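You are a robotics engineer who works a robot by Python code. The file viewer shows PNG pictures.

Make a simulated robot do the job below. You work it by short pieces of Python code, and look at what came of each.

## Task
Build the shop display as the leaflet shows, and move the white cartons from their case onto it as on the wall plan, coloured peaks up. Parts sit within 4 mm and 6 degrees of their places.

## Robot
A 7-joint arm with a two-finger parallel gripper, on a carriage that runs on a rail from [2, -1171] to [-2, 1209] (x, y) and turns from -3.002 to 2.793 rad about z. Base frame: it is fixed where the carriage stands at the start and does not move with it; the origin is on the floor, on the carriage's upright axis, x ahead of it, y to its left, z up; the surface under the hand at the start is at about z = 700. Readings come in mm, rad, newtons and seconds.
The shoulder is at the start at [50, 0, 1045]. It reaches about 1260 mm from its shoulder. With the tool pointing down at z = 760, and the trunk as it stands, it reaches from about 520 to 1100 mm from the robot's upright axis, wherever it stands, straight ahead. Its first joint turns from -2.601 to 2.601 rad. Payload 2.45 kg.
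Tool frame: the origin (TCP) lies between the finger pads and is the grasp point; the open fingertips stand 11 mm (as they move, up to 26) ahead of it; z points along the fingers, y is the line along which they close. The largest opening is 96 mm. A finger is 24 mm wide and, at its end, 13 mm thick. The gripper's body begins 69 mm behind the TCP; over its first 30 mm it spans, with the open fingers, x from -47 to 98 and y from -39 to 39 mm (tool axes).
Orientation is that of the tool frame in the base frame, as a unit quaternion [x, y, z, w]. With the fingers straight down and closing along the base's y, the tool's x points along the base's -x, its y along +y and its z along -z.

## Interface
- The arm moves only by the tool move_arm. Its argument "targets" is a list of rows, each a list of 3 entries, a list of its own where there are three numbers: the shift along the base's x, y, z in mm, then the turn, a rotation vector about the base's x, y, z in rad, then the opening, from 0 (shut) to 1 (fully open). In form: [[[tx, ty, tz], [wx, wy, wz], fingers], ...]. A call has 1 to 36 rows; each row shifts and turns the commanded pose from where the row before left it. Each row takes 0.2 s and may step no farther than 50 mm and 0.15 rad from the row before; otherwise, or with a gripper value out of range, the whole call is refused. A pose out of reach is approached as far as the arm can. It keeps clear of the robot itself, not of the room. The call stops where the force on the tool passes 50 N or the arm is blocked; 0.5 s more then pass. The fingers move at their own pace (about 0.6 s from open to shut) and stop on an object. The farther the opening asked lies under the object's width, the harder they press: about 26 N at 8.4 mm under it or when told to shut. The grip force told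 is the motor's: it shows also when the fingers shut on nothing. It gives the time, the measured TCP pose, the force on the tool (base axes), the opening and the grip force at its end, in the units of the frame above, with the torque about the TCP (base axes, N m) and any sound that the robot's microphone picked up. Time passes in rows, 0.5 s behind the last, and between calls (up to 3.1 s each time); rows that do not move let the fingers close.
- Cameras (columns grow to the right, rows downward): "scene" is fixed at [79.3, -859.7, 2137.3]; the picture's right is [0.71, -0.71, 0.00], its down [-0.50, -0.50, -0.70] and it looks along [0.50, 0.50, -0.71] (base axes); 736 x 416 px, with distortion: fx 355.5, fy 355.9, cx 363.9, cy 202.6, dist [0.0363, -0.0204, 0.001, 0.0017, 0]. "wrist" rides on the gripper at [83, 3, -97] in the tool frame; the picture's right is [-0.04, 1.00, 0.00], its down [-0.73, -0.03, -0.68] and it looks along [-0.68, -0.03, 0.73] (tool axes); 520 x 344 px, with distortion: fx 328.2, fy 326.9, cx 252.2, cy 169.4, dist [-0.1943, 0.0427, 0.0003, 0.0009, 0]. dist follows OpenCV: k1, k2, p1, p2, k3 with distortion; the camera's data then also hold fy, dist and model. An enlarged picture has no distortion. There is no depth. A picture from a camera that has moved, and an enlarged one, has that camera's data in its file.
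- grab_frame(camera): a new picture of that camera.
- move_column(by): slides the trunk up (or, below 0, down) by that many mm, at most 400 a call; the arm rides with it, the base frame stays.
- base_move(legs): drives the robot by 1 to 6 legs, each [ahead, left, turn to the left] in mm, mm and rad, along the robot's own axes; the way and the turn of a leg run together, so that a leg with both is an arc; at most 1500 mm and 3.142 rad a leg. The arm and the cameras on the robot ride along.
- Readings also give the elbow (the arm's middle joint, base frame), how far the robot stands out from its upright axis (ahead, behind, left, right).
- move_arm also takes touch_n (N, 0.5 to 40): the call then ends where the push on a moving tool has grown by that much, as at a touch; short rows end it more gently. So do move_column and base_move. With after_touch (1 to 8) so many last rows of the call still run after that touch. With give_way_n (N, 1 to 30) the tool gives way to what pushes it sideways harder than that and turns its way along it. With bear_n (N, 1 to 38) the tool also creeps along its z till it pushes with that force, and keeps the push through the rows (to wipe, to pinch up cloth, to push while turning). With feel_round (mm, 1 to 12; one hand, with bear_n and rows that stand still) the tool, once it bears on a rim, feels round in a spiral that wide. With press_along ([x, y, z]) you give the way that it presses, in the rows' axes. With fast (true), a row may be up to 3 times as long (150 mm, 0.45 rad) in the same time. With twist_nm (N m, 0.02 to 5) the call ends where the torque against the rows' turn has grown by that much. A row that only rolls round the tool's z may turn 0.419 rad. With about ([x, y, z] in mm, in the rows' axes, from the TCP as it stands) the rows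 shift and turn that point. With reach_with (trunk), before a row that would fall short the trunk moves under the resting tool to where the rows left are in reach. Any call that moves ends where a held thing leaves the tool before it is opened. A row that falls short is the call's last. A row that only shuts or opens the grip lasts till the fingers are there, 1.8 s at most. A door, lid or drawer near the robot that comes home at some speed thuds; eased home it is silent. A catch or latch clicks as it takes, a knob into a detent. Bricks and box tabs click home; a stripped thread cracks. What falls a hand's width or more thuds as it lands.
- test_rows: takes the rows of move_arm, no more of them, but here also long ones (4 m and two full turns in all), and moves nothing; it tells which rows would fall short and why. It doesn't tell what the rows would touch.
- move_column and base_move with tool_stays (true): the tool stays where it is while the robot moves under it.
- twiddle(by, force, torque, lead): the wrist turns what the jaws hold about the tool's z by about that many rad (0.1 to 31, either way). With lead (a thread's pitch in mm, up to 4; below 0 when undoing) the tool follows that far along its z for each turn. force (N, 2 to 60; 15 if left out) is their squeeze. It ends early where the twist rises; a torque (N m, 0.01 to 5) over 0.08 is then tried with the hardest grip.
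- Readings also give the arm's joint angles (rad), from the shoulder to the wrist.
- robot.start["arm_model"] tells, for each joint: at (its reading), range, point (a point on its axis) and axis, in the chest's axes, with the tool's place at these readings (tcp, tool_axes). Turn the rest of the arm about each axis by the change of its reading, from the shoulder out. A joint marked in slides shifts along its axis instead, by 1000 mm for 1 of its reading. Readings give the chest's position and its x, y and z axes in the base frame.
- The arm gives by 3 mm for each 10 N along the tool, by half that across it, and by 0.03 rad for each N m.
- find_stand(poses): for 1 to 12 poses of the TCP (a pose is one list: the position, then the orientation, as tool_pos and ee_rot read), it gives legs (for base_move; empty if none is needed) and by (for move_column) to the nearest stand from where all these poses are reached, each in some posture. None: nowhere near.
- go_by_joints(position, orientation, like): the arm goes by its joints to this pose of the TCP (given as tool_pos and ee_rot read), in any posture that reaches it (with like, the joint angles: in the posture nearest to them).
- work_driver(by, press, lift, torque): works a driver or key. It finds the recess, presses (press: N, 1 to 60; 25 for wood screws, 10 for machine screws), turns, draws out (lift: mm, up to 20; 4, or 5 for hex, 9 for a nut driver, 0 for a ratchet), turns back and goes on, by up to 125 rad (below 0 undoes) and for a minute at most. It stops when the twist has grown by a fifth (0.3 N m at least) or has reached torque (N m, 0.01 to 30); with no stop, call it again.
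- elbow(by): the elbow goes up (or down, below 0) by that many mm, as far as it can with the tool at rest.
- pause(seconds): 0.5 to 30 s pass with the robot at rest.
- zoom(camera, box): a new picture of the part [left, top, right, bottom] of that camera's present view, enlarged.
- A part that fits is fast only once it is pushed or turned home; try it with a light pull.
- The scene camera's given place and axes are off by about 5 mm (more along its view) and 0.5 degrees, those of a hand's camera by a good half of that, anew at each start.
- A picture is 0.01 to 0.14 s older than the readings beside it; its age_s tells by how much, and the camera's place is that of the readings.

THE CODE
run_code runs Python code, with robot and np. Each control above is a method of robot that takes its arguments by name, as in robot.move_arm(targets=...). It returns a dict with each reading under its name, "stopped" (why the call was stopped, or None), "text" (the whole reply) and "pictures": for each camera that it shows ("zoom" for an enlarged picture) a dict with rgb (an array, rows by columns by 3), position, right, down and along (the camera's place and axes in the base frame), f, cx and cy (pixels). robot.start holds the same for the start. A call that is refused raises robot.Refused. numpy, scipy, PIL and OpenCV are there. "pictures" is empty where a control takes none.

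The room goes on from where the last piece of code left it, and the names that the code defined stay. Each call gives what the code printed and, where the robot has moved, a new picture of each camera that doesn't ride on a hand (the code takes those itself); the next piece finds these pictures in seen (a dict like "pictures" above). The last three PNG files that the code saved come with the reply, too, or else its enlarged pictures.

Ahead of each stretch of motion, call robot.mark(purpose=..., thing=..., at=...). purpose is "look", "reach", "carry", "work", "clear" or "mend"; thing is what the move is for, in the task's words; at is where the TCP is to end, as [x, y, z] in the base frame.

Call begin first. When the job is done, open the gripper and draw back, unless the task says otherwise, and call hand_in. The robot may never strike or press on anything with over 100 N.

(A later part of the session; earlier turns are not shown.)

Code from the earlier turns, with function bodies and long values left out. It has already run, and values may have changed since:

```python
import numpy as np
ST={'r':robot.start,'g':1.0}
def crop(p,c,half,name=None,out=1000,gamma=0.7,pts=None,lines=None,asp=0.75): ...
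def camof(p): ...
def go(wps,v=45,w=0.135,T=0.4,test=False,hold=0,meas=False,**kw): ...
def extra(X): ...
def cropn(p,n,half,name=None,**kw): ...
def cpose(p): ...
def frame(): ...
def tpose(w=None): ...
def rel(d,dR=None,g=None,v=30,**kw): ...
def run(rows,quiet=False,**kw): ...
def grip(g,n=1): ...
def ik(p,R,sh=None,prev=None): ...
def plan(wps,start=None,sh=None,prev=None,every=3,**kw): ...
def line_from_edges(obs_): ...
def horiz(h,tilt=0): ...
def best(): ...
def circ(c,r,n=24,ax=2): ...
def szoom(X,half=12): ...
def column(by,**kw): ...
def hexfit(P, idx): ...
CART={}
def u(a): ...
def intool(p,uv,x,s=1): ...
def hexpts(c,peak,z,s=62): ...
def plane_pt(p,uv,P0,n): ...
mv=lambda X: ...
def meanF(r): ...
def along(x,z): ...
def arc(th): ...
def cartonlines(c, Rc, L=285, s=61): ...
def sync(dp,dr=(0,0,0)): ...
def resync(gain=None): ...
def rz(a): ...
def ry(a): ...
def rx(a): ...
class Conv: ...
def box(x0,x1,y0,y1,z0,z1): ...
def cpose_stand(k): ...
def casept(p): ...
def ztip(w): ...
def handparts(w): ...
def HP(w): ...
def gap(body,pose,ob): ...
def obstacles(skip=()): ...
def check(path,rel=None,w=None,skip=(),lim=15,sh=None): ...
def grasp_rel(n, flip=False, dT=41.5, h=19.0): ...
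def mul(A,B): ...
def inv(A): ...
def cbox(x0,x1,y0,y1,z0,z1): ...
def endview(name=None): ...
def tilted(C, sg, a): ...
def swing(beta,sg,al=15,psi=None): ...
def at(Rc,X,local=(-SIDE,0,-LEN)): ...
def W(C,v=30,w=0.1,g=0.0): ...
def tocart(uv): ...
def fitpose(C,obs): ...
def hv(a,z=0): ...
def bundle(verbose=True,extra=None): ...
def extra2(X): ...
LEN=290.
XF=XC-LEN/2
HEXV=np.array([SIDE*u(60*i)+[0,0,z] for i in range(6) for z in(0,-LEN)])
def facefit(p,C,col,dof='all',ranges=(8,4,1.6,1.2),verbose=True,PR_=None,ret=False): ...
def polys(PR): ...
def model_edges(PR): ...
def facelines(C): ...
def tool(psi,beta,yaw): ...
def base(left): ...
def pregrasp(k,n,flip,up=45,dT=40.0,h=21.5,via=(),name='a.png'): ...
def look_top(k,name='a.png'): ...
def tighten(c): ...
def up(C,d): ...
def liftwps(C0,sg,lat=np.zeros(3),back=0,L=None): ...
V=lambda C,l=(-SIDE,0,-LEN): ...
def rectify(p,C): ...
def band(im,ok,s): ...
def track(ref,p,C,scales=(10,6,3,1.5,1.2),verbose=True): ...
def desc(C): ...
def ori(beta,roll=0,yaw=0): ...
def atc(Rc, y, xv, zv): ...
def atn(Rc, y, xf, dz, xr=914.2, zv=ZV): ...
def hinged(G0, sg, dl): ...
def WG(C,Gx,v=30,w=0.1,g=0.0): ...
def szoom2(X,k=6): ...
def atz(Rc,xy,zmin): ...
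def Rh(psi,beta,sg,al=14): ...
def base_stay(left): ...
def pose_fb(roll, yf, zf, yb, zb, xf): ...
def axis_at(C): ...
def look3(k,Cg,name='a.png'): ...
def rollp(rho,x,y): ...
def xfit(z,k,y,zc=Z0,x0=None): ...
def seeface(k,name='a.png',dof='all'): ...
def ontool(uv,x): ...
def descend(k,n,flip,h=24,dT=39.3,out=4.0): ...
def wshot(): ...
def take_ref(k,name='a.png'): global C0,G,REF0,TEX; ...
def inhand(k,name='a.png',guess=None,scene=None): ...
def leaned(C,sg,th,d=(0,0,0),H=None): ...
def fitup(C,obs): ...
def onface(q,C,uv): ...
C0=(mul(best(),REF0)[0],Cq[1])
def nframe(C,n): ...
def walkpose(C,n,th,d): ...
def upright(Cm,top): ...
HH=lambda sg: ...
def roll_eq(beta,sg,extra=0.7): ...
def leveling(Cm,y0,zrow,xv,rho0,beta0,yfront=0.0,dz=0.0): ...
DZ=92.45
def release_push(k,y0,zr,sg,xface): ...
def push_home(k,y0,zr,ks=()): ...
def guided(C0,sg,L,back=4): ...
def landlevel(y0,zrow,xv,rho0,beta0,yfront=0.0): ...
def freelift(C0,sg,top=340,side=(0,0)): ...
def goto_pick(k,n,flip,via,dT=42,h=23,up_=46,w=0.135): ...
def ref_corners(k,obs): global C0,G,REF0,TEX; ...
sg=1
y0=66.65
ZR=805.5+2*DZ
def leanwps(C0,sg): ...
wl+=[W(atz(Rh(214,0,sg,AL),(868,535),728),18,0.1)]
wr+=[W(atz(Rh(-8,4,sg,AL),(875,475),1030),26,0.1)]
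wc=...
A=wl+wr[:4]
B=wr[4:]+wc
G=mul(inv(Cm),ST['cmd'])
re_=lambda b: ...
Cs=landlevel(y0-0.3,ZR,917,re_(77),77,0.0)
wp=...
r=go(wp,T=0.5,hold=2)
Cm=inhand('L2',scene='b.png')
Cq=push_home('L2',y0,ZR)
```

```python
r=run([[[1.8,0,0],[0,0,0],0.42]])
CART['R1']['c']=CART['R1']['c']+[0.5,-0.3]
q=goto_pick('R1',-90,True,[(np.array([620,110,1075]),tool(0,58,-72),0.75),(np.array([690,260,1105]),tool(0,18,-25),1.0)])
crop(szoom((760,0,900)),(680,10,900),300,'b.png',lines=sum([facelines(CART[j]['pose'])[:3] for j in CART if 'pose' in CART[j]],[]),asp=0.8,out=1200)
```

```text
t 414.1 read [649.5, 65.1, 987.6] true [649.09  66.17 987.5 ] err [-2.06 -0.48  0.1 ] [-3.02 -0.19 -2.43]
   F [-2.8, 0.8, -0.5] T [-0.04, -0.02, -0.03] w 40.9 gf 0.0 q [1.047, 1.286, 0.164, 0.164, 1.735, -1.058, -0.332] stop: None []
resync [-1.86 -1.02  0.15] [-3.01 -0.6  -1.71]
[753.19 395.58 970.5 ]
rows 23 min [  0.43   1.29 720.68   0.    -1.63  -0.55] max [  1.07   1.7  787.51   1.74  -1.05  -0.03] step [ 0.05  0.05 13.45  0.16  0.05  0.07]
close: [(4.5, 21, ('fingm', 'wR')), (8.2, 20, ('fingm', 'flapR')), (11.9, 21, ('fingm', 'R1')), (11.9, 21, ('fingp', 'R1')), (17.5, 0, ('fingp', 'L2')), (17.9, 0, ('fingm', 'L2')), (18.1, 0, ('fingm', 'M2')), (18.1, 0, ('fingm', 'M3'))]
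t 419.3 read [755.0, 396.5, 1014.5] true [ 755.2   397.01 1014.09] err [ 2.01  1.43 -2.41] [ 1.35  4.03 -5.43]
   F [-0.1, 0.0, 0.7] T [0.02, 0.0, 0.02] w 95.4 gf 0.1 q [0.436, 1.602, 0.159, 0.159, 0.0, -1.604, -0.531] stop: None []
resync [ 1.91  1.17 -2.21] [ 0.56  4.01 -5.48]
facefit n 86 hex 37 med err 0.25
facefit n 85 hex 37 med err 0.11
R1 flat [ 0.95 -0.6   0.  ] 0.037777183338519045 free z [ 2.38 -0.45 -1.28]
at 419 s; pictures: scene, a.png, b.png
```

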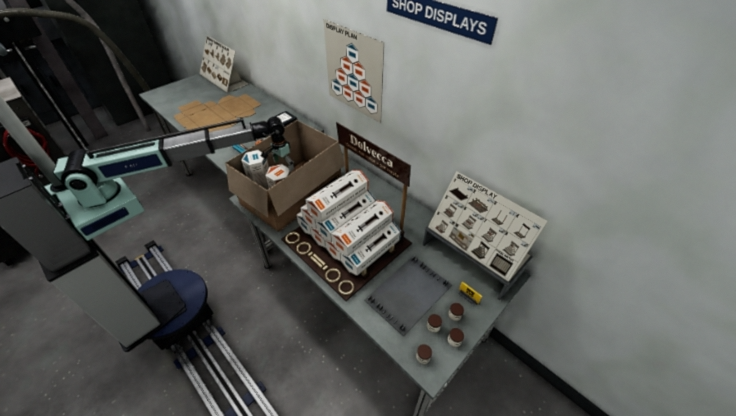

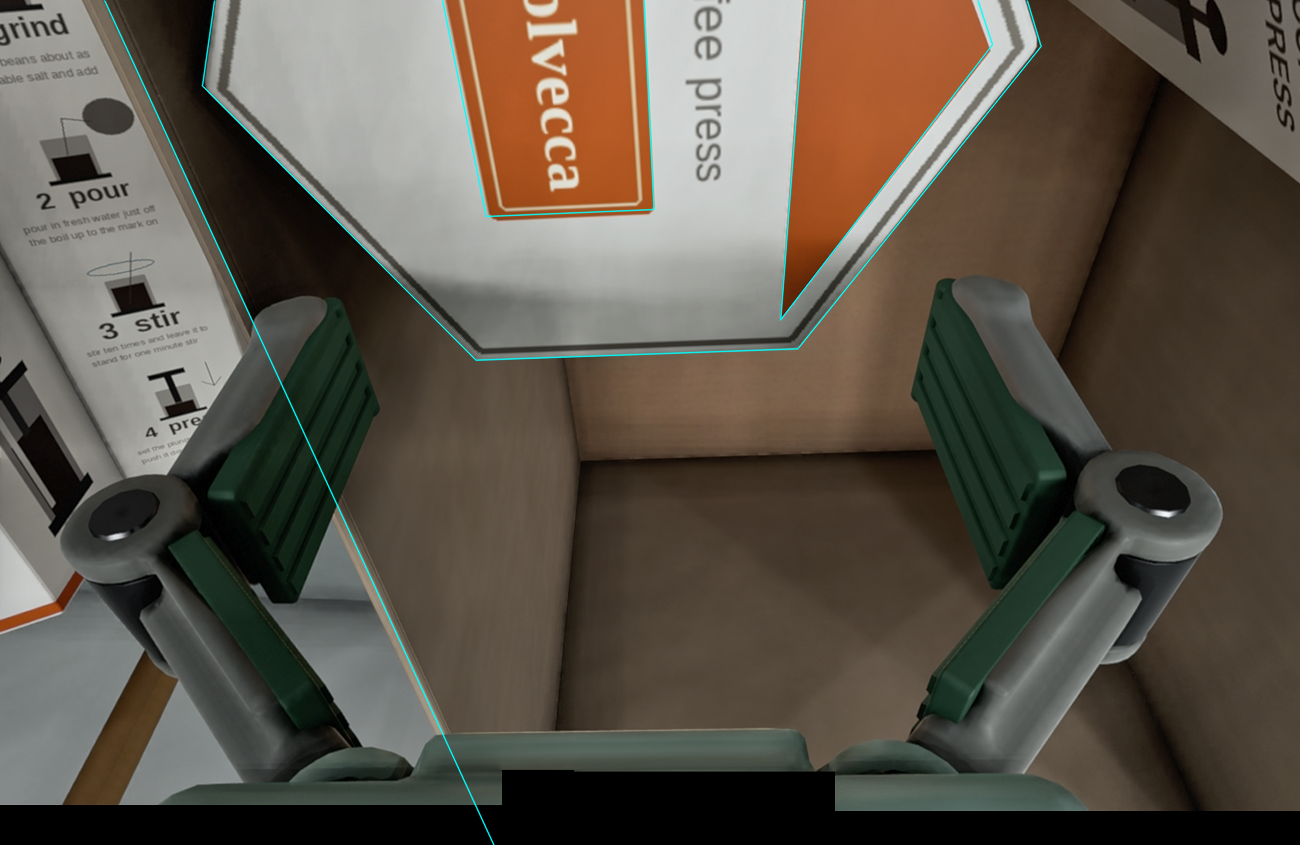

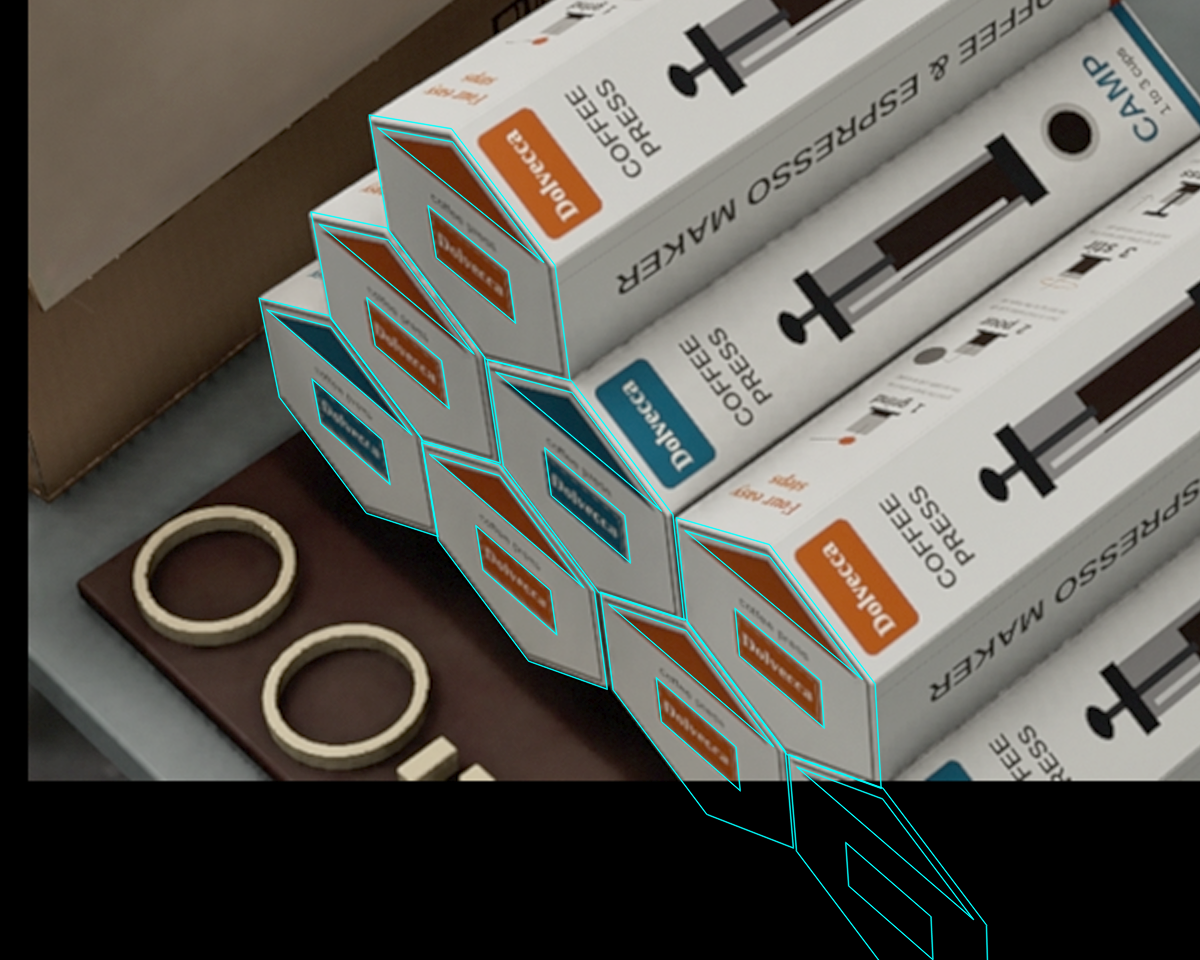

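```python
CART['R1']['c']=CART['R1']['c']+[0.9,0.3]
r=descend('R1',-90,True,h=21,dT=36.8,out=4.5)
assert not r['stopped']
r=grip(0.0); take_ref('R1')
sg=-1; AL=14.5; y0=-42.65
Cs,wl=leanwps(C0,sg); lat=u(96.3)
wl=[W(up(C,lat*a),v,w_) for C,a,v,w_ in zip(Cs,(0.5,1.5,3,5),(8,10,10,12),(0.04,0.045,0.045,0.04))]
print(Cs[-1][0]+Cs[-1][1].apply([0,0,-145]))
wl+=[W(atz(Rh(96,0,sg,AL),(765,420),780),24,0.1),W(atz(Rh(80,0,sg,AL),(795,440),920),30,0.1),W(atz(Rh(62,2,sg,AL),(805,415),1035),30,0.1)]
wc=[W(atz(Rh(40,10,sg,AL),(795,250),1075),28,0.08),W(atz(Rh(22,24,sg,AL),(770,70),1085),28,0.07),W(atz(Rh(AL,43,sg,AL),(755,-45),1068),24,0.06),W(at(Rh(AL,56,sg,AL),(870,y0-30,1030)),18,0.06)]
Q=plan(wl+wc,every=4,T=0.5); res=check(ST['path'],rel=inv(G),w=92,skip=('R1',),lim=25)
```

```text
t 421.7 read [749.9, 395.6, 974.8] true [748.51 395.44 974.07] err [-0.12  1.65  0.04] [-4.31  1.46  3.2 ]
   F [-0.5, 1.1, 1.3] T [-0.12, 0.01, 0.07] w 95.4 gf 0.1 q [0.442, 1.55, 0.155, 0.155, -0.003, -1.548, -0.543] stop: None []
facefit n 108 hex 43 med err 0.17
carton [711.79 390.66 993.63] tool: along n 37.0 side 0.6 depth 19.6
t 422.9 read [749.8, 395.2, 975.2] true [749.94 394.85 974.74] err [1.31 1.07 0.7 ] [-4.53 -4.1   3.59]
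   F [1.8, 0.3, 2.4] T [-0.15, 0.04, -0.06] w 93.8 gf 25.8 q [0.442, 1.55, 0.155, 0.155, -0.003, -1.545, -0.543] stop: None []
facefit n 109 hex 43 med err 0.18
carton [714.52 390.41 993.09] 96.35310838048409 tool in carton [  0.5  -35.69 -18.36] G [ -0.25 -34.75 -19.05]
[754.48 394.69 863.62]
[749. 394. 974.] [  0.43   1.55 771.1    0.    -1.55  -0.54]
[751. 395. 982.] [  0.45   1.56 751.93   0.06  -1.46  -0.56]
[ 758.  404. 1009.] [  0.45   1.59 729.81   0.13  -1.37  -0.57]
[ 776.  426. 1105.] [  0.41   1.71 741.4    0.11  -1.49  -0.43]
[ 797.  434. 1219.] [  0.37   1.86 778.5    0.04  -1.61  -0.15]
[ 802.  395. 1320.] [  0.41   1.97 828.49   0.02  -1.71   0.11]
[ 787.  292. 1347.] [  0.54   1.98 864.77   0.07  -1.7    0.24]
[ 764.  186. 1360.] [  0.67   1.98 896.42   0.15  -1.66   0.35]
[ 732.   81. 1358.] [  0.81   1.95 921.59   0.26  -1.58   0.42]
[ 698.   -5. 1335.] [  0.93   1.9  930.24   0.43  -1.45   0.44]
[ 671.  -71. 1296.] [  1.03   1.83 932.57   0.65  -1.32   0.4 ]
[ 678.  -86. 1236.] [  1.06   1.73 923.63   0.85  -1.21   0.3 ]
[ 678.  -87. 1232.] [  1.06   1.72 923.39   0.87  -1.2    0.29]
rows 45 min [  0.37   1.55 729.81   0.    -1.71  -0.58] max [  1.06   1.99 933.78   0.87  -1.2    0.44] step [ 0.04  0.04 13.43  0.06  0.04  0.07]
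close: [(-1.8, 0, ('linkm', 'wR')), (2.1, 0, ('CARTON', 'wR')), (2.2, 0, ('linkm', 'flapR')), (5.2, 0, ('fingm', 'wR')), (5.6, 0, ('CARTON', 'flapR')), (9.2, 0, ('fingm', 'flapR')), (20.8, 35, ('CARTON', 'L2'))]
at 423 s; pictures: scene, a.png
```

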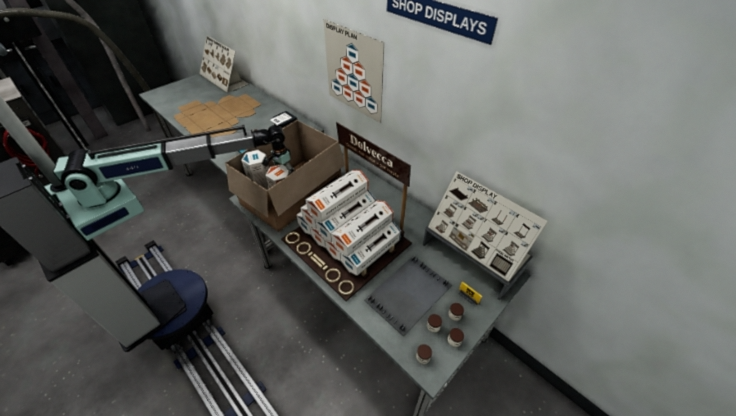

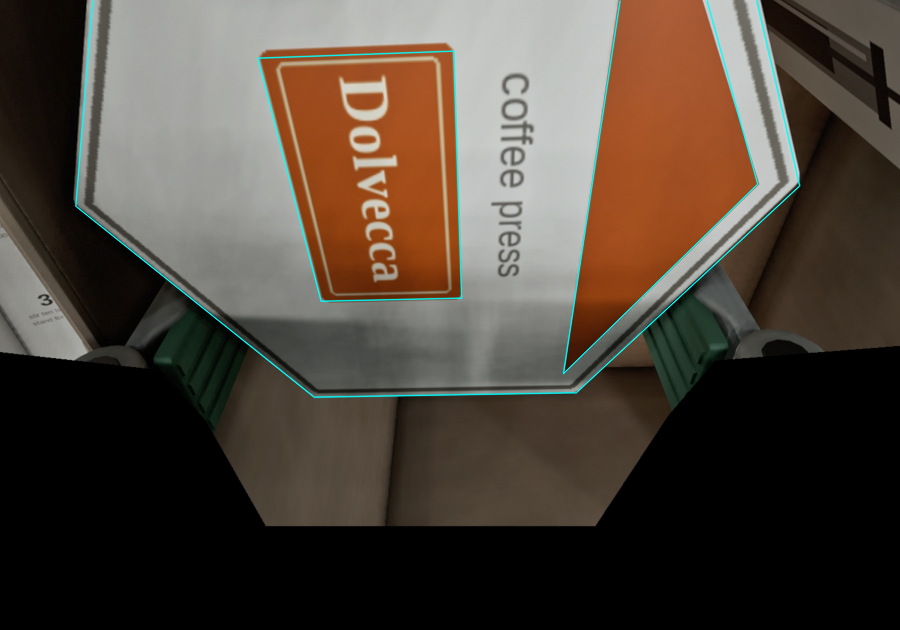

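```python
robot.mark(purpose='carry',thing='orange carton to the third row, right groove',at=[647.,-81.,990.])
A=wl[:5]; B=wl[5:]+wc
r=go(A,T=0.5)
Cm=inhand('R1'); assert r['gripper_width']>88 and ST['ncc']>0.8
Q=plan(B,every=0,T=0.6); assert len(ST['path'])<=37
r=go(B,T=0.6)
Cm=inhand('R1',scene='b.png')
```

```text
t 425.7 read [769.3, 419.8, 1063.6] true [ 767.93  421.01 1063.31] err [ 0.81  1.04 -1.16] [-1.98  3.69 -3.52]
   F [-0.5, -0.6, -4.7] T [0.02, -0.05, 0.01] w 92.9 gf 23.5 q [0.438, 1.662, 0.138, 0.138, 0.126, -1.443, -0.531] stop: None []
track ncc 0.991 n 18778
in hand: shift [ 0.21 -0.41  0.77] rot [ 3.22  0.26 -0.07] w 92.9 tool [  0.42 -36.3  -17.12]
  face [ 729.45  416.03 1073.69] yaw 5.8 beta 11.0 roll 89.8 far vertex [790.38 359.92 788.94] near vertex [ 735.51  354.33 1073.65]
rows 36 min [  0.37   1.66 732.54   0.02  -1.71  -0.53] max [  1.06   1.99 932.74   0.87  -1.2    0.44] step [ 0.04  0.04 13.4   0.06  0.04  0.07]
t 434.3 read [679.9, -85.7, 1233.1] true [ 678.89  -86.23 1230.34] err [ 0.82  0.99 -1.7 ] [ 0.62  0.2  -1.9 ]
   F [-0.8, 0.5, -5.2] T [-0.19, 0.48, 0.01] w 90.9 gf 24.7 q [1.066, 1.726, 0.232, 0.232, 0.864, -1.201, 0.297] stop: None []
track ncc 0.986 n 18507
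in hand: shift [ 0.11  1.2  -0.21] rot [4.1  1.08 1.67] w 90.9 tool [ -0.39 -38.1  -15.46]
  face [ 661.94  -49.22 1236.29] yaw 2.1 beta 55.7 roll 8.3 far vertex [ 867.26  -50.84 1022.32] near vertex [ 627.75  -59.44 1185.59]
at 434 s; pictures: scene, a.png, b.png
```

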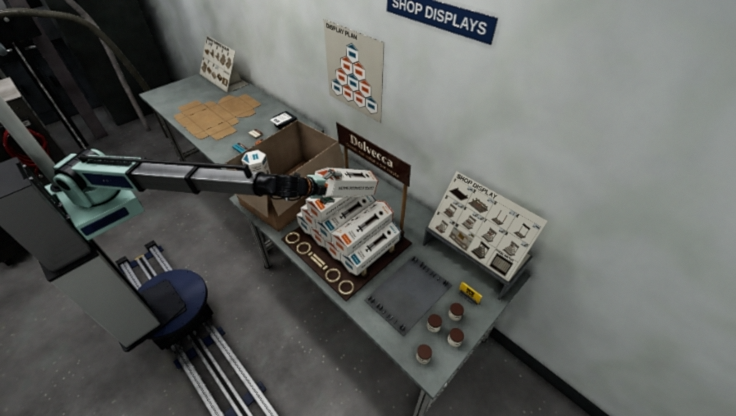

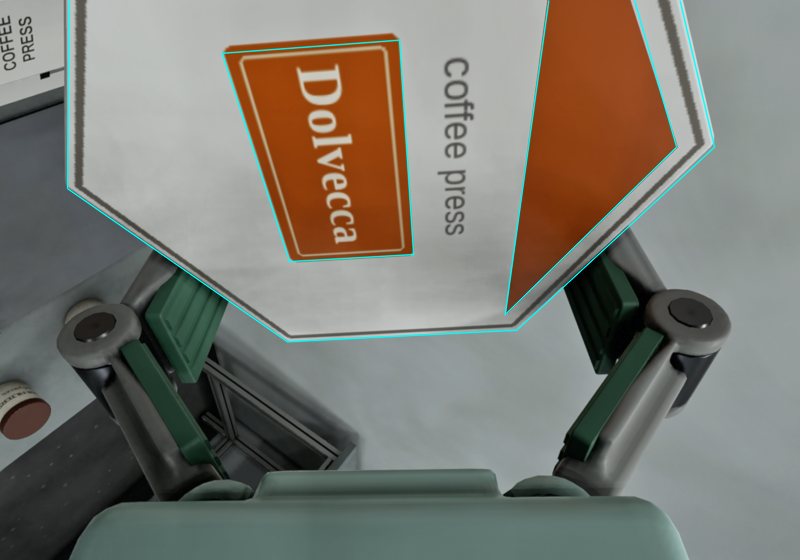

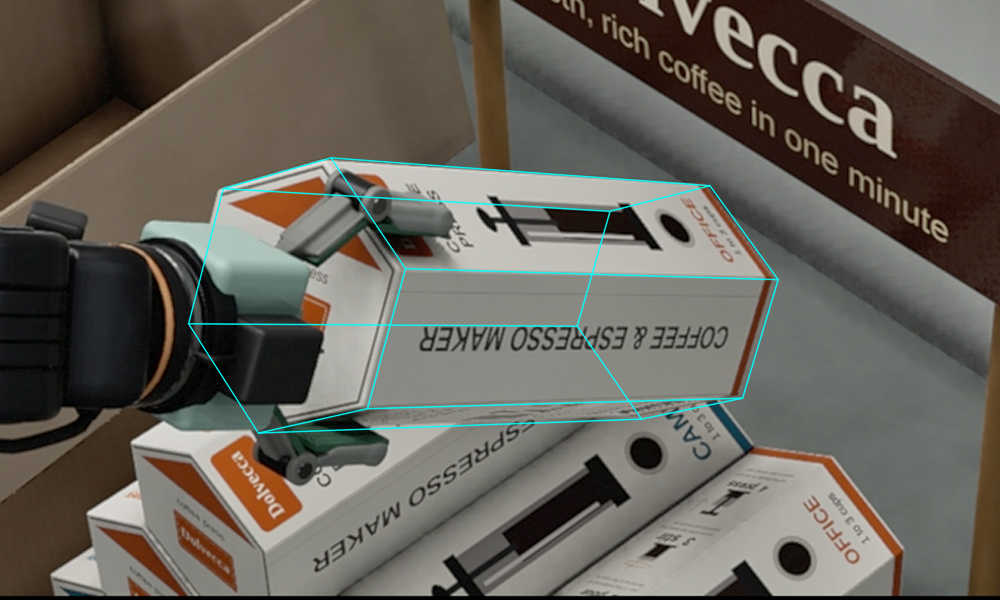

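```python
G=mul(inv(Cm),ST['cmd'])
re_=lambda b: roll_eq(b,sg,-0.7)
dz=DZ
wp=[W(atc(ori(60,re_(60),0.5),y0-10,880,930+dz),12,0.05),W(atc(ori(68,re_(68),-0.3),y0-13,897,913+dz),17,0.06),W(atc(ori(76,re_(76)),y0-11,915,885+dz),16,0.055),W(atc(ori(77,re_(77),0.3),y0-7,921,858+dz),11,0.05)]
Q=plan(wp,every=0,T=0.5); res=check(ST['path'],rel=inv(G),w=91,skip=('R1',),lim=20)
r=go(wp,T=0.5)
Cm=inhand('R1',scene='b.png'); print(V(Cm,(0,0,-LEN)))
```

```text
rows 14 min [  1.06   1.47 891.92   0.87  -1.2   -0.04] max [  1.1    1.72 922.72   1.39  -1.02   0.29] step [0.01 0.03 6.3  0.06 0.03 0.04]
close: [(7.9, 14, ('CARTON', 'L2')), (13.2, 14, ('CARTON', 'R2')), (17.6, 14, ('CARTON', 'M2')), (18.7, 9, ('CARTON', 'header'))]
t 437.7 read [667.8, -88.5, 1073.8] true [ 667.68  -88.14 1072.31] err [-0.37  1.72 -1.58] [ 4.09  4.92 -1.61]
   F [0.4, 0.1, -4.5] T [-0.19, 0.57, -0.01] w 90.6 gf 24.7 q [1.107, 1.473, 0.216, 0.216, 1.382, -1.016, -0.037] stop: None []
track ncc 0.982 n 18473
in hand: shift [ 0.08  1.36 -0.2 ] rot [4.24 1.12 1.81] w 90.6 tool [ -0.44 -38.3  -15.37]
  face [ 652.12  -50.72 1074.91] yaw 0.5 beta 76.8 roll 3.6 far vertex [920.42 -52.42 948.59] near vertex [ 638.05  -54.75 1014.66]
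[ 934.48  -48.39 1008.84]
at 438 s; pictures: scene, a.png, b.png
```

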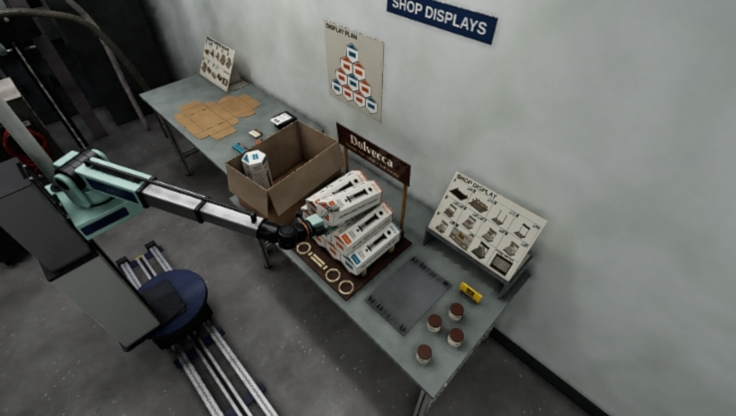

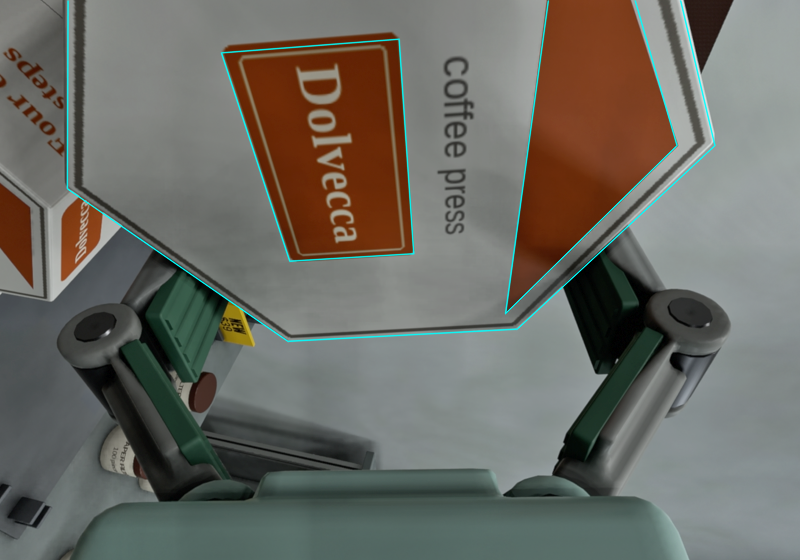

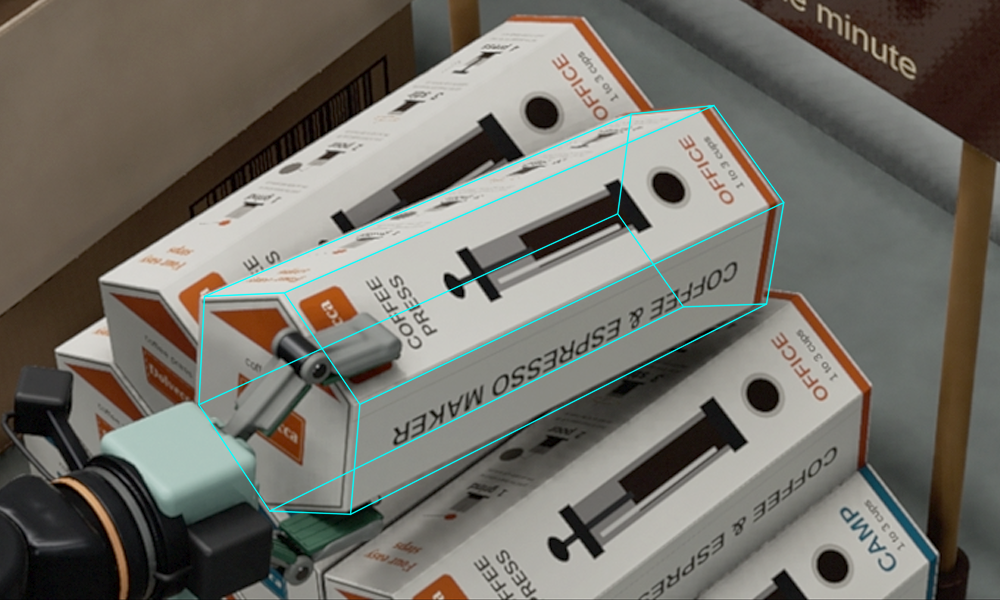

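```python
G=mul(inv(Cm),ST['cmd']); yaw_,be_,ro_=desc(Cm)
Cs=landlevel(y0-0.8,ZR,921,ro_,be_,-7)
wp=[W(C,v,0.05) for C,v in zip(Cs,(10,13,13,9,4))]
Q=plan(wp,every=0,T=0.4); res=check(ST['path'],rel=inv(G),w=91,skip=('R1',),lim=15)
r=go(wp,T=0.4,hold=2); print(meanF(r))
Cm=inhand('R1',scene='b.png'); print(axis_at(Cm))
```

```text
face [ 652.12  -50.72 1074.91] yaw 0.5 beta 76.8 roll 3.6 far vertex [920.42 -52.42 948.59] near vertex [ 638.05  -54.75 1014.66]
rows 12 min [  1.1    1.32 894.83   1.39  -1.06  -0.27] max [  1.12   1.47 901.99   1.73  -1.02  -0.04] step [0.   0.02 2.08 0.06 0.01 0.03]
close: [(-2.6, 5, ('CARTON', 'R2')), (-1.6, 11, ('CARTON', 'M2')), (2.1, 5, ('CARTON', 'L2')), (8.2, 6, ('fingm', 'R2'))]
t 440.6 read [647.5, -84.0, 990.8] true [646.48 -82.19 988.66] err [-0.96  0.62  0.02] [0.98 4.29 1.73]
   F [-0.2, -0.4, -4.8] T [-0.15, 0.49, -0.02] w 90.6 gf 24.8 q [1.127, 1.325, 0.22, 0.22, 1.724, -1.061, -0.264] stop: None []
['mean force: [-0.11, 0.09, -4.11]']
track ncc 0.984 n 18566
in hand: shift [ 0.07  1.45 -0.25] rot [4.22 1.13 1.86] w 90.6 tool [ -0.47 -38.38 -15.33]
  face [631.78 -44.64 989.71] yaw 0.0 beta 89.9 roll 0.2 far vertex [921.67 -44.65 927.21] near vertex [631.67 -44.88 927.71]
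[array([-44.6, 989.6]), array([-44.4, 989.2])]
at 441 s; pictures: scene, a.png, b.png
```

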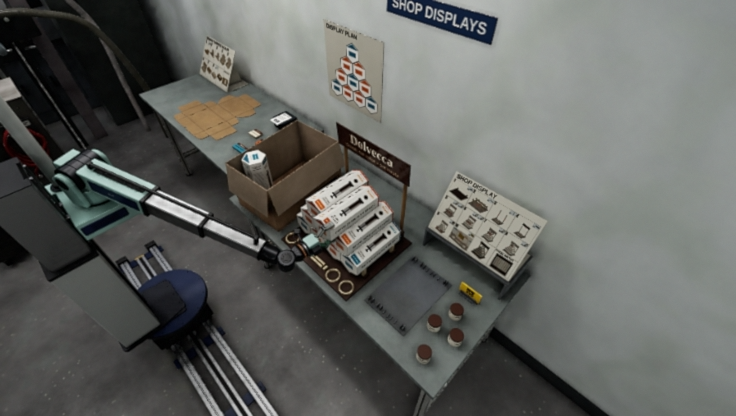

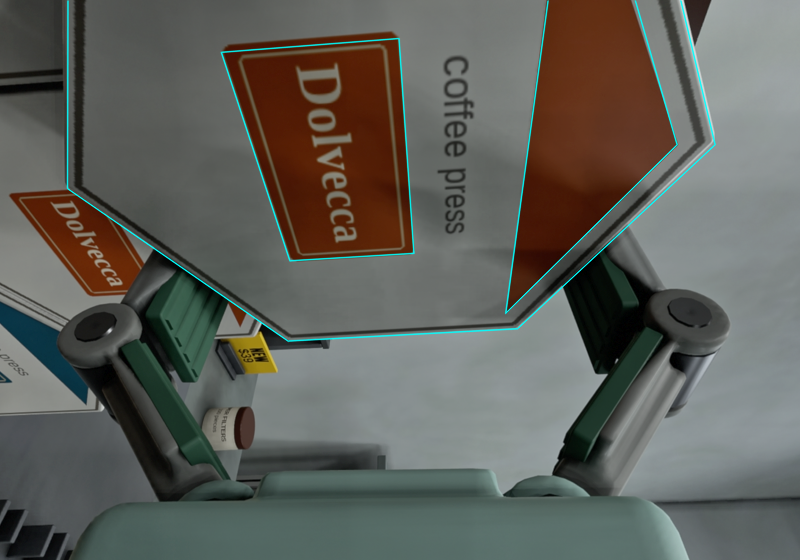

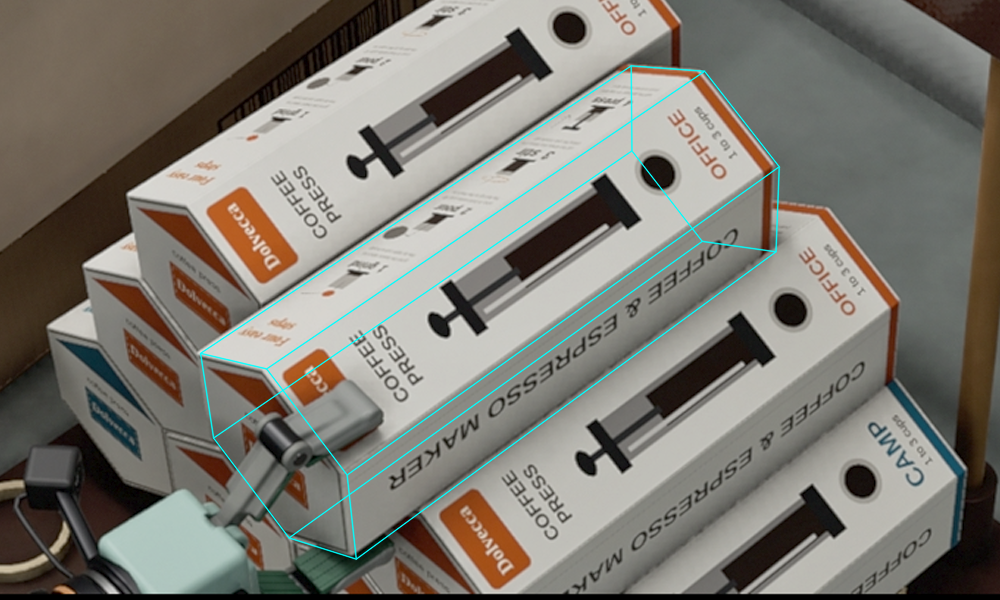

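```python
r=rel([0,0.6,-2.5],v=3,T=0.2,hold=2); print(meanF(r))
Cq,Tm=release_push('R1',y0,ZR,sg,631)
assert abs(Cq[0][1]-y0)<3.5 and abs(Cq[0][2]-ZR)<3.5
def push_home(k,y0,zr,extra=1.6):
    d=XF-25.5+extra-best()[0][0]
    r=go([(ST['cmd'][0]+[8,0,0],None,None,6),(ST['cmd'][0]+[d-6,0,0],None,None,12),(ST['cmd'][0]+[d,0,0],None,None,4)],T=0.3)
    CART[k]['pose']=(np.array([XF,y0,zr]),ori(90))
    Cq,Tm=seeface(k)
    X=np.array([680,y0-20,zr-40])
    crop(szoom(X+[60,0,0]),X,220,'b.png',lines=sum([facelines(CART[j]['pose'])[:3] for j in CART if 'pose' in CART[j]],[]),asp=0.8)
    return Cq
Cq=push_home('R1',y0,ZR)
```

```text
t 441.6 read [647.6, -81.5, 987.7] true [646.42 -81.66 986.77] err [-1.01  0.56  0.62] [ 6.34 -0.99  0.76]
   F [-0.3, -1.5, 0.2] T [0.14, 0.54, -0.03] w 90.6 gf 24.1 q [1.127, 1.321, 0.22, 0.22, 1.731, -1.063, -0.262] stop: None []
['mean force: [0.22, -2.32, -0.77]']
rows 10 min [  1.12   1.31 857.73   1.68  -1.18  -0.28] max [  1.17   1.32 901.48   1.73  -1.06  -0.27] step [0.01 0.   8.8  0.02 0.03 0.  ]
close: [(0.1, 0, ('fingp', 'R1')), (4.5, 0, ('fingm', 'R1'))]
t 446.1 read [599.3, -42.1, 988.4] true [597.35 -42.17 987.71] err [-0.65  0.48  0.31] [ 6.23 -0.54 -0.73]
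   F [0.9, -1.1, 0.8] T [-0.01, -0.01, -0.02] w 40.4 gf 0.0 q [1.168, 1.311, 0.199, 0.199, 1.684, -1.171, -0.278] stop: None []
facefit n 95 hex 37 med err 0.22
facefit n 96 hex 38 med err 0.11
  face [630.86 -44.26 989.41] yaw -1.9 beta 89.5 roll -0.2 far vertex [920.09 -53.83 924.64] near vertex [630.27 -44.06 927.41]
tool [597.35 -42.17 987.71] face - tool [33.51 -2.1   1.69]
t 448.1 read [649.9, -42.0, 988.8] true [649.44 -42.48 987.15] err [-0.55  0.17 -0.25] [ 4.24 -0.08 -0.83]
   F [-2.2, 0.3, -0.3] T [-0.02, -0.03, 0.02] w 40.4 gf 0.0 q [1.114, 1.319, 0.209, 0.209, 1.696, -1.117, -0.276] stop: None []
facefit n 92 hex 37 med err 0.41
facefit n 88 hex 34 med err 0.13
  face [675.09 -43.22 988.05] yaw -1.6 beta 90.0 roll -0.2 far vertex [965.03 -51.16 926.25] near vertex [675.14 -43.04 926.05]
tool [649.44 -42.48 987.15] face - tool [25.66 -0.73  0.9 ]
at 448 s; pictures: scene, a.png, b.png
```

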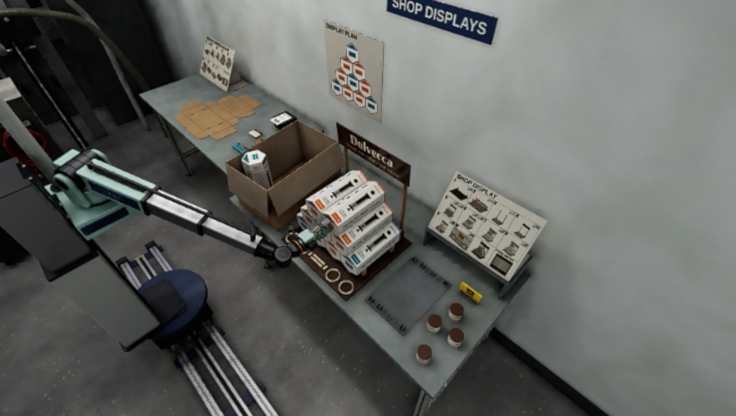

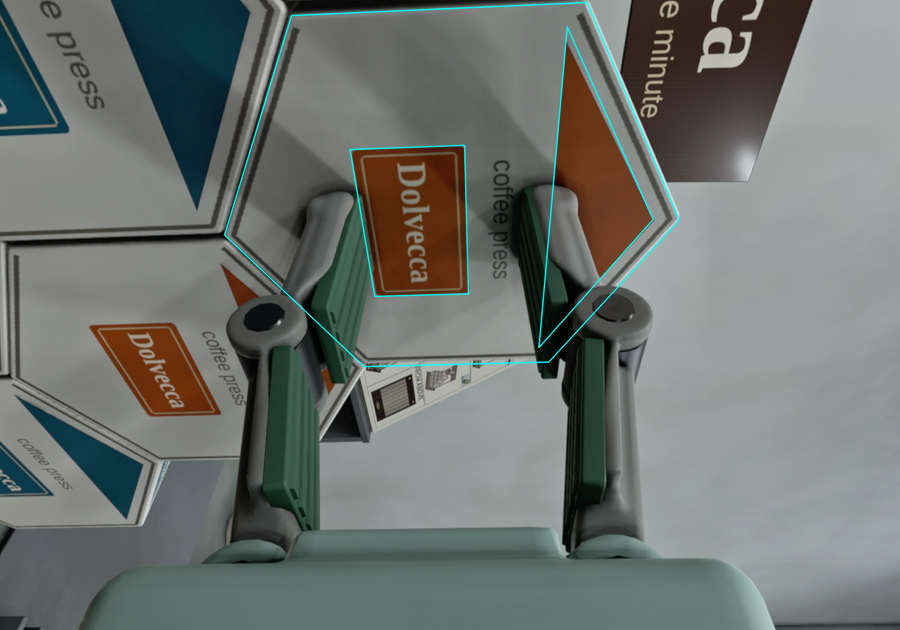

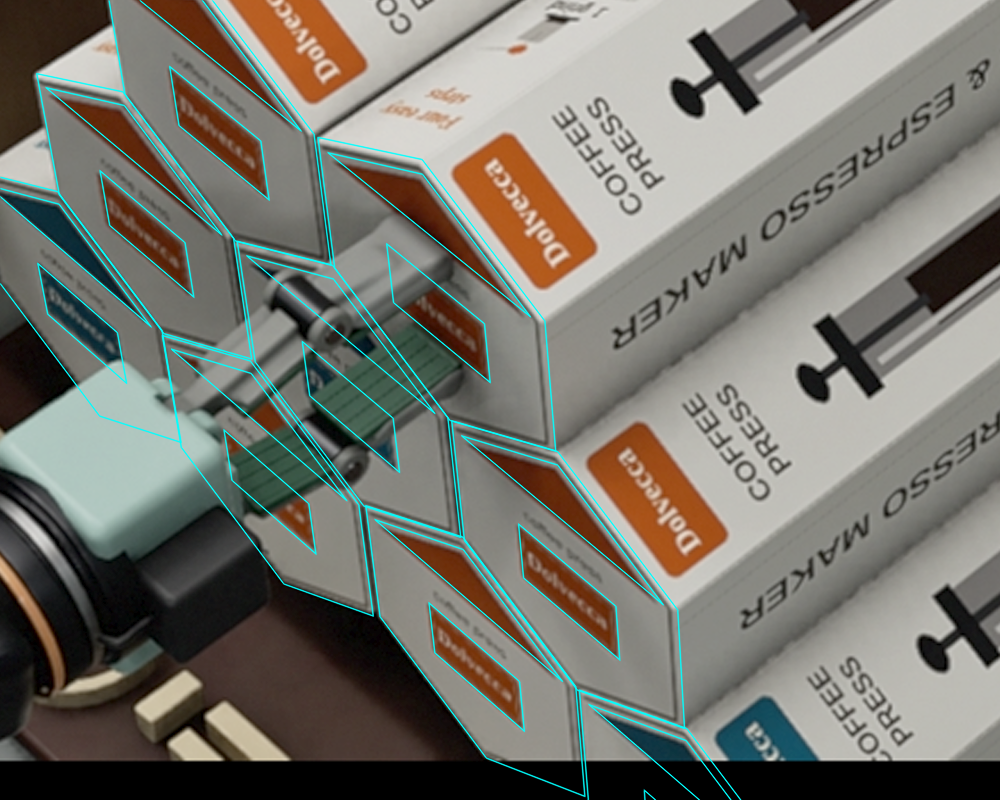

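```python
q=goto_pick('L1',90,False,[(np.array([615,10,1070]),tool(0,60,-66),0.75),(np.array([630,230,1115]),tool(0,20,-5),1.0)],w=0.145)
```

```text
resync [-0.32  0.41  0.57] [ 5.62 -0.54 -0.91]
[671.73 536.56 970.5 ]
rows 28 min [  0.28   1.32 647.95   0.    -1.66  -1.44] max [  1.13   1.72 879.32   1.7   -1.12  -0.21] step [ 0.06  0.05 14.08  0.14  0.05  0.09]
close: [(11.9, 26, ('fingm', 'L1')), (11.9, 26, ('fingp', 'L1')), (18.1, 0, ('fingp', 'R1')), (18.4, 0, ('fingm', 'R1')), (18.6, 0, ('fingm', 'R2')), (18.7, 0, ('fingm', 'M2'))]
t 454.4 read [671.7, 535.8, 1015.5] true [ 672.45  536.84 1016.29] err [ 0.73  0.29 -0.21] [-0.78 -4.25 -1.57]
   F [-0.5, 0.3, 0.0] T [0.0, -0.01, 0.02] w 95.5 gf 0.2 q [0.293, 1.611, 0.094, 0.094, 0.0, -1.606, -1.428] stop: None []
resync [ 0.35 -0.24 -0.61] [-0.15 -4.35 -1.04]
facefit n 120 hex 50 med err 0.18
facefit n 120 hex 50 med err 0.13
L1 flat [3.68 2.81 0.  ] 0.8125229940558832 free z [3.59 2.58 0.18]
at 454 s; pictures: scene, a.png
```

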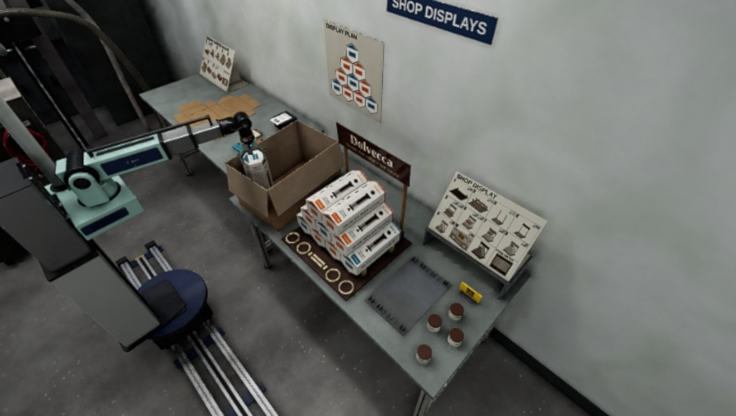

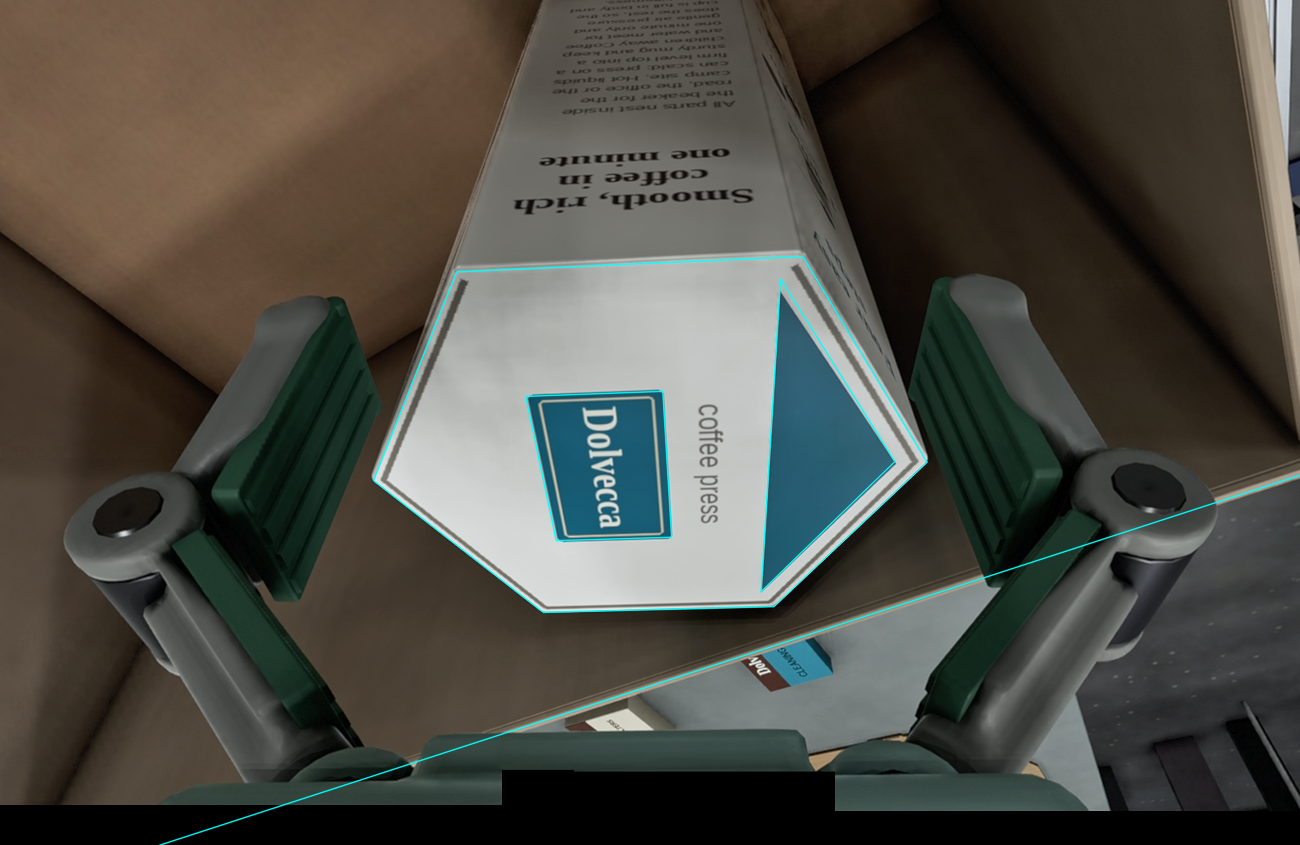

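```python
r=descend('L1',90,False,h=22.5,dT=39.0,out=4.5)
assert not r['stopped']
r=grip(0.0); take_ref('L1')
m=wshot(); qq=cropn(dict(m,rgb=m['raw']),(0,0.16),0.46,'a.png',out=1500,asp=0.55,gamma=0.7)
```

```text
t 457.2 read [677.1, 542.6, 971.2] true [676.4  543.53 970.55] err [-0.16  2.04 -0.43] [-0.02 -4.31  1.17]
   F [-0.7, -0.6, -0.6] T [-0.01, 0.02, 0.04] w 95.5 gf 0.1 q [0.284, 1.541, 0.096, 0.096, 0.0, -1.536, -1.435] stop: None []
facefit n 106 hex 36 med err 0.20
carton [691.92 579.19 993.98] tool: along n 38.9 side 0.0 depth 23.4
t 458.2 read [676.8, 542.6, 971.5] true [676.52 542.38 970.64] err [-0.04  0.88 -0.33] [ 3.22  0.   -0.71]
   F [-0.7, 0.3, 3.2] T [-0.06, 0.03, -0.06] w 93.2 gf 25.6 q [0.284, 1.541, 0.096, 0.096, 0.003, -1.543, -1.435] stop: None []
facefit n 89 hex 26 med err 0.11
carton [693.31 580.13 992.44] 156.56503546324055 tool in carton [  0.38  41.32 -21.81] G [  0.15  41.97 -21.83]
at 458 s; pictures: scene, a.png
```

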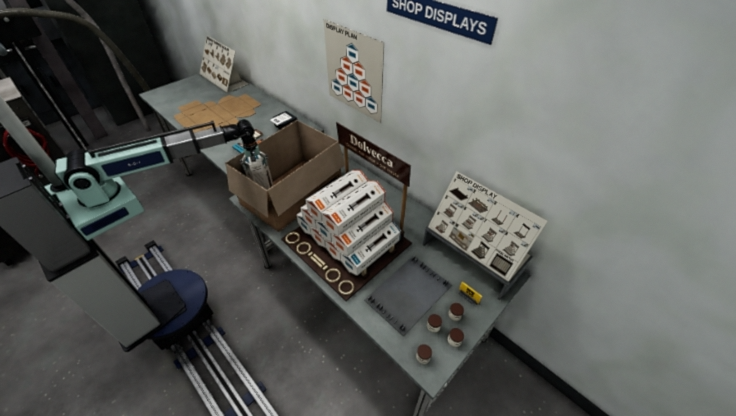

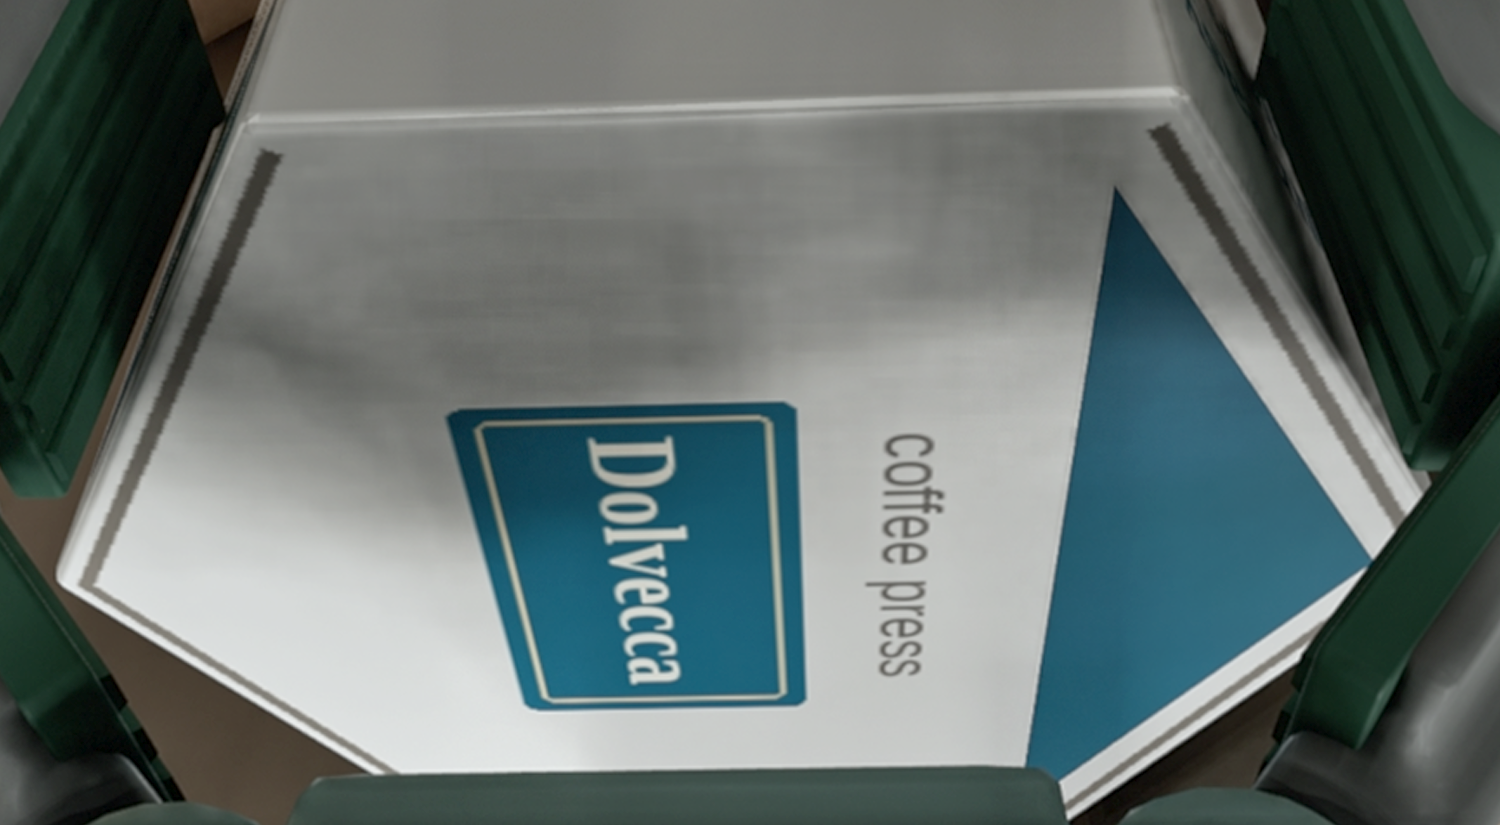

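```python
ref_corners('L1',[(qq,hv(120),(244,119)),(qq,hv(60),(1185,91)),(qq,hv(180),(54,576))])
sg=1; AL=13.8; y0=12.0; ZR=805.5+3*DZ
Cs,wl=leanwps(C0,sg); print(Cs[-1][0]+Cs[-1][1].apply([0,0,-145]),(Cs[-1][1].apply(HEXV)+Cs[-1][0])[:,2].min())
wl+=[W(atz(Rh(150,0,sg,AL),(705,510),730),18,0.1)]
wr=[W(atz(Rh(ps,0,sg,AL),xy,z),30,0.135) for ps,xy,z in ((120,(770,492),745),(85,(830,490),780),(48,(865,490),850),(10,(875,485),960))]
wr+=[W(atz(Rh(-8,5,sg,AL),(865,465),1030),26,0.1)]
wc=[W(atz(Rh(-AL,15,sg,AL),(815,320),1060),28,0.06),W(atz(Rh(-AL,29,sg,AL),(775,160),1095),26,0.06),W(atz(Rh(-AL,44,sg,AL),(750,35),1112),22,0.06),W(at(Rh(-AL,56,sg,AL),(866,y0+12,1105)),18,0.06)]
Q=plan(wl+wr+wc,every=4,T=0.5); res=check(ST['path'],rel=inv(G),w=92,skip=('L1',),lim=30)
```

```text
res [ 0.18  0.25 -0.02 -0.22 -0.21 -0.04]
[692.27 577.55 992.99] [  0.48  38.53 -22.35] [  0.25  39.19 -22.38]
[676.88 541.59 863.81] 710.1831412897492
[677. 541. 971.] [  0.27   1.54 652.13   0.    -1.54  -1.43]
[675. 539. 979.] [  0.24   1.55 655.24  -0.11  -1.57  -1.4 ]
[ 684.  522. 1000.] [  0.22   1.57 673.87  -0.23  -1.63  -1.35]
[ 738.  493. 1021.] [  0.25   1.6  752.67  -0.2   -1.73  -1.  ]
[ 794.  490. 1046.] [  0.27   1.63 826.94  -0.11  -1.84  -0.47]
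[ 836.  493. 1090.] [  0.28   1.68 875.03   0.02  -1.92   0.07]
[ 862.  496. 1157.] [  0.3    1.75 899.61   0.14  -1.95   0.62]
[ 871.  492. 1245.] [  0.32   1.85 907.77   0.23  -1.94   1.15]
[ 845.  454. 1317.] [  0.39   1.94 884.32   0.27  -1.87   1.42]
[ 795.  357. 1337.] [  0.53   1.97 861.6    0.31  -1.8    1.34]
[ 752.  262. 1350.] [  0.67   1.98 853.59   0.38  -1.72   1.2 ]
[ 711.  170. 1359.] [  0.81   1.97 856.83   0.49  -1.63   1.05]
[ 677.   90. 1351.] [  0.93   1.93 859.55   0.63  -1.51   0.89]
[ 675.   49. 1316.] [  0.98   1.85 846.91   0.81  -1.33   0.73]
[ 678.   44. 1306.] [  0.99   1.83 843.23   0.85  -1.29   0.69]
rows 54 min [  0.21   1.54 652.13  -0.23  -1.95  -1.43] max [  0.99   1.98 908.29   0.85  -1.29   1.42] step [ 0.04  0.03 22.34  0.05  0.05  0.14]
close: [(3.2, 0, ('CARTON', 'wL')), (28.5, 0, ('linkp', 'wN'))]
at 458 s; pictures: none, as the robot has not moved
```

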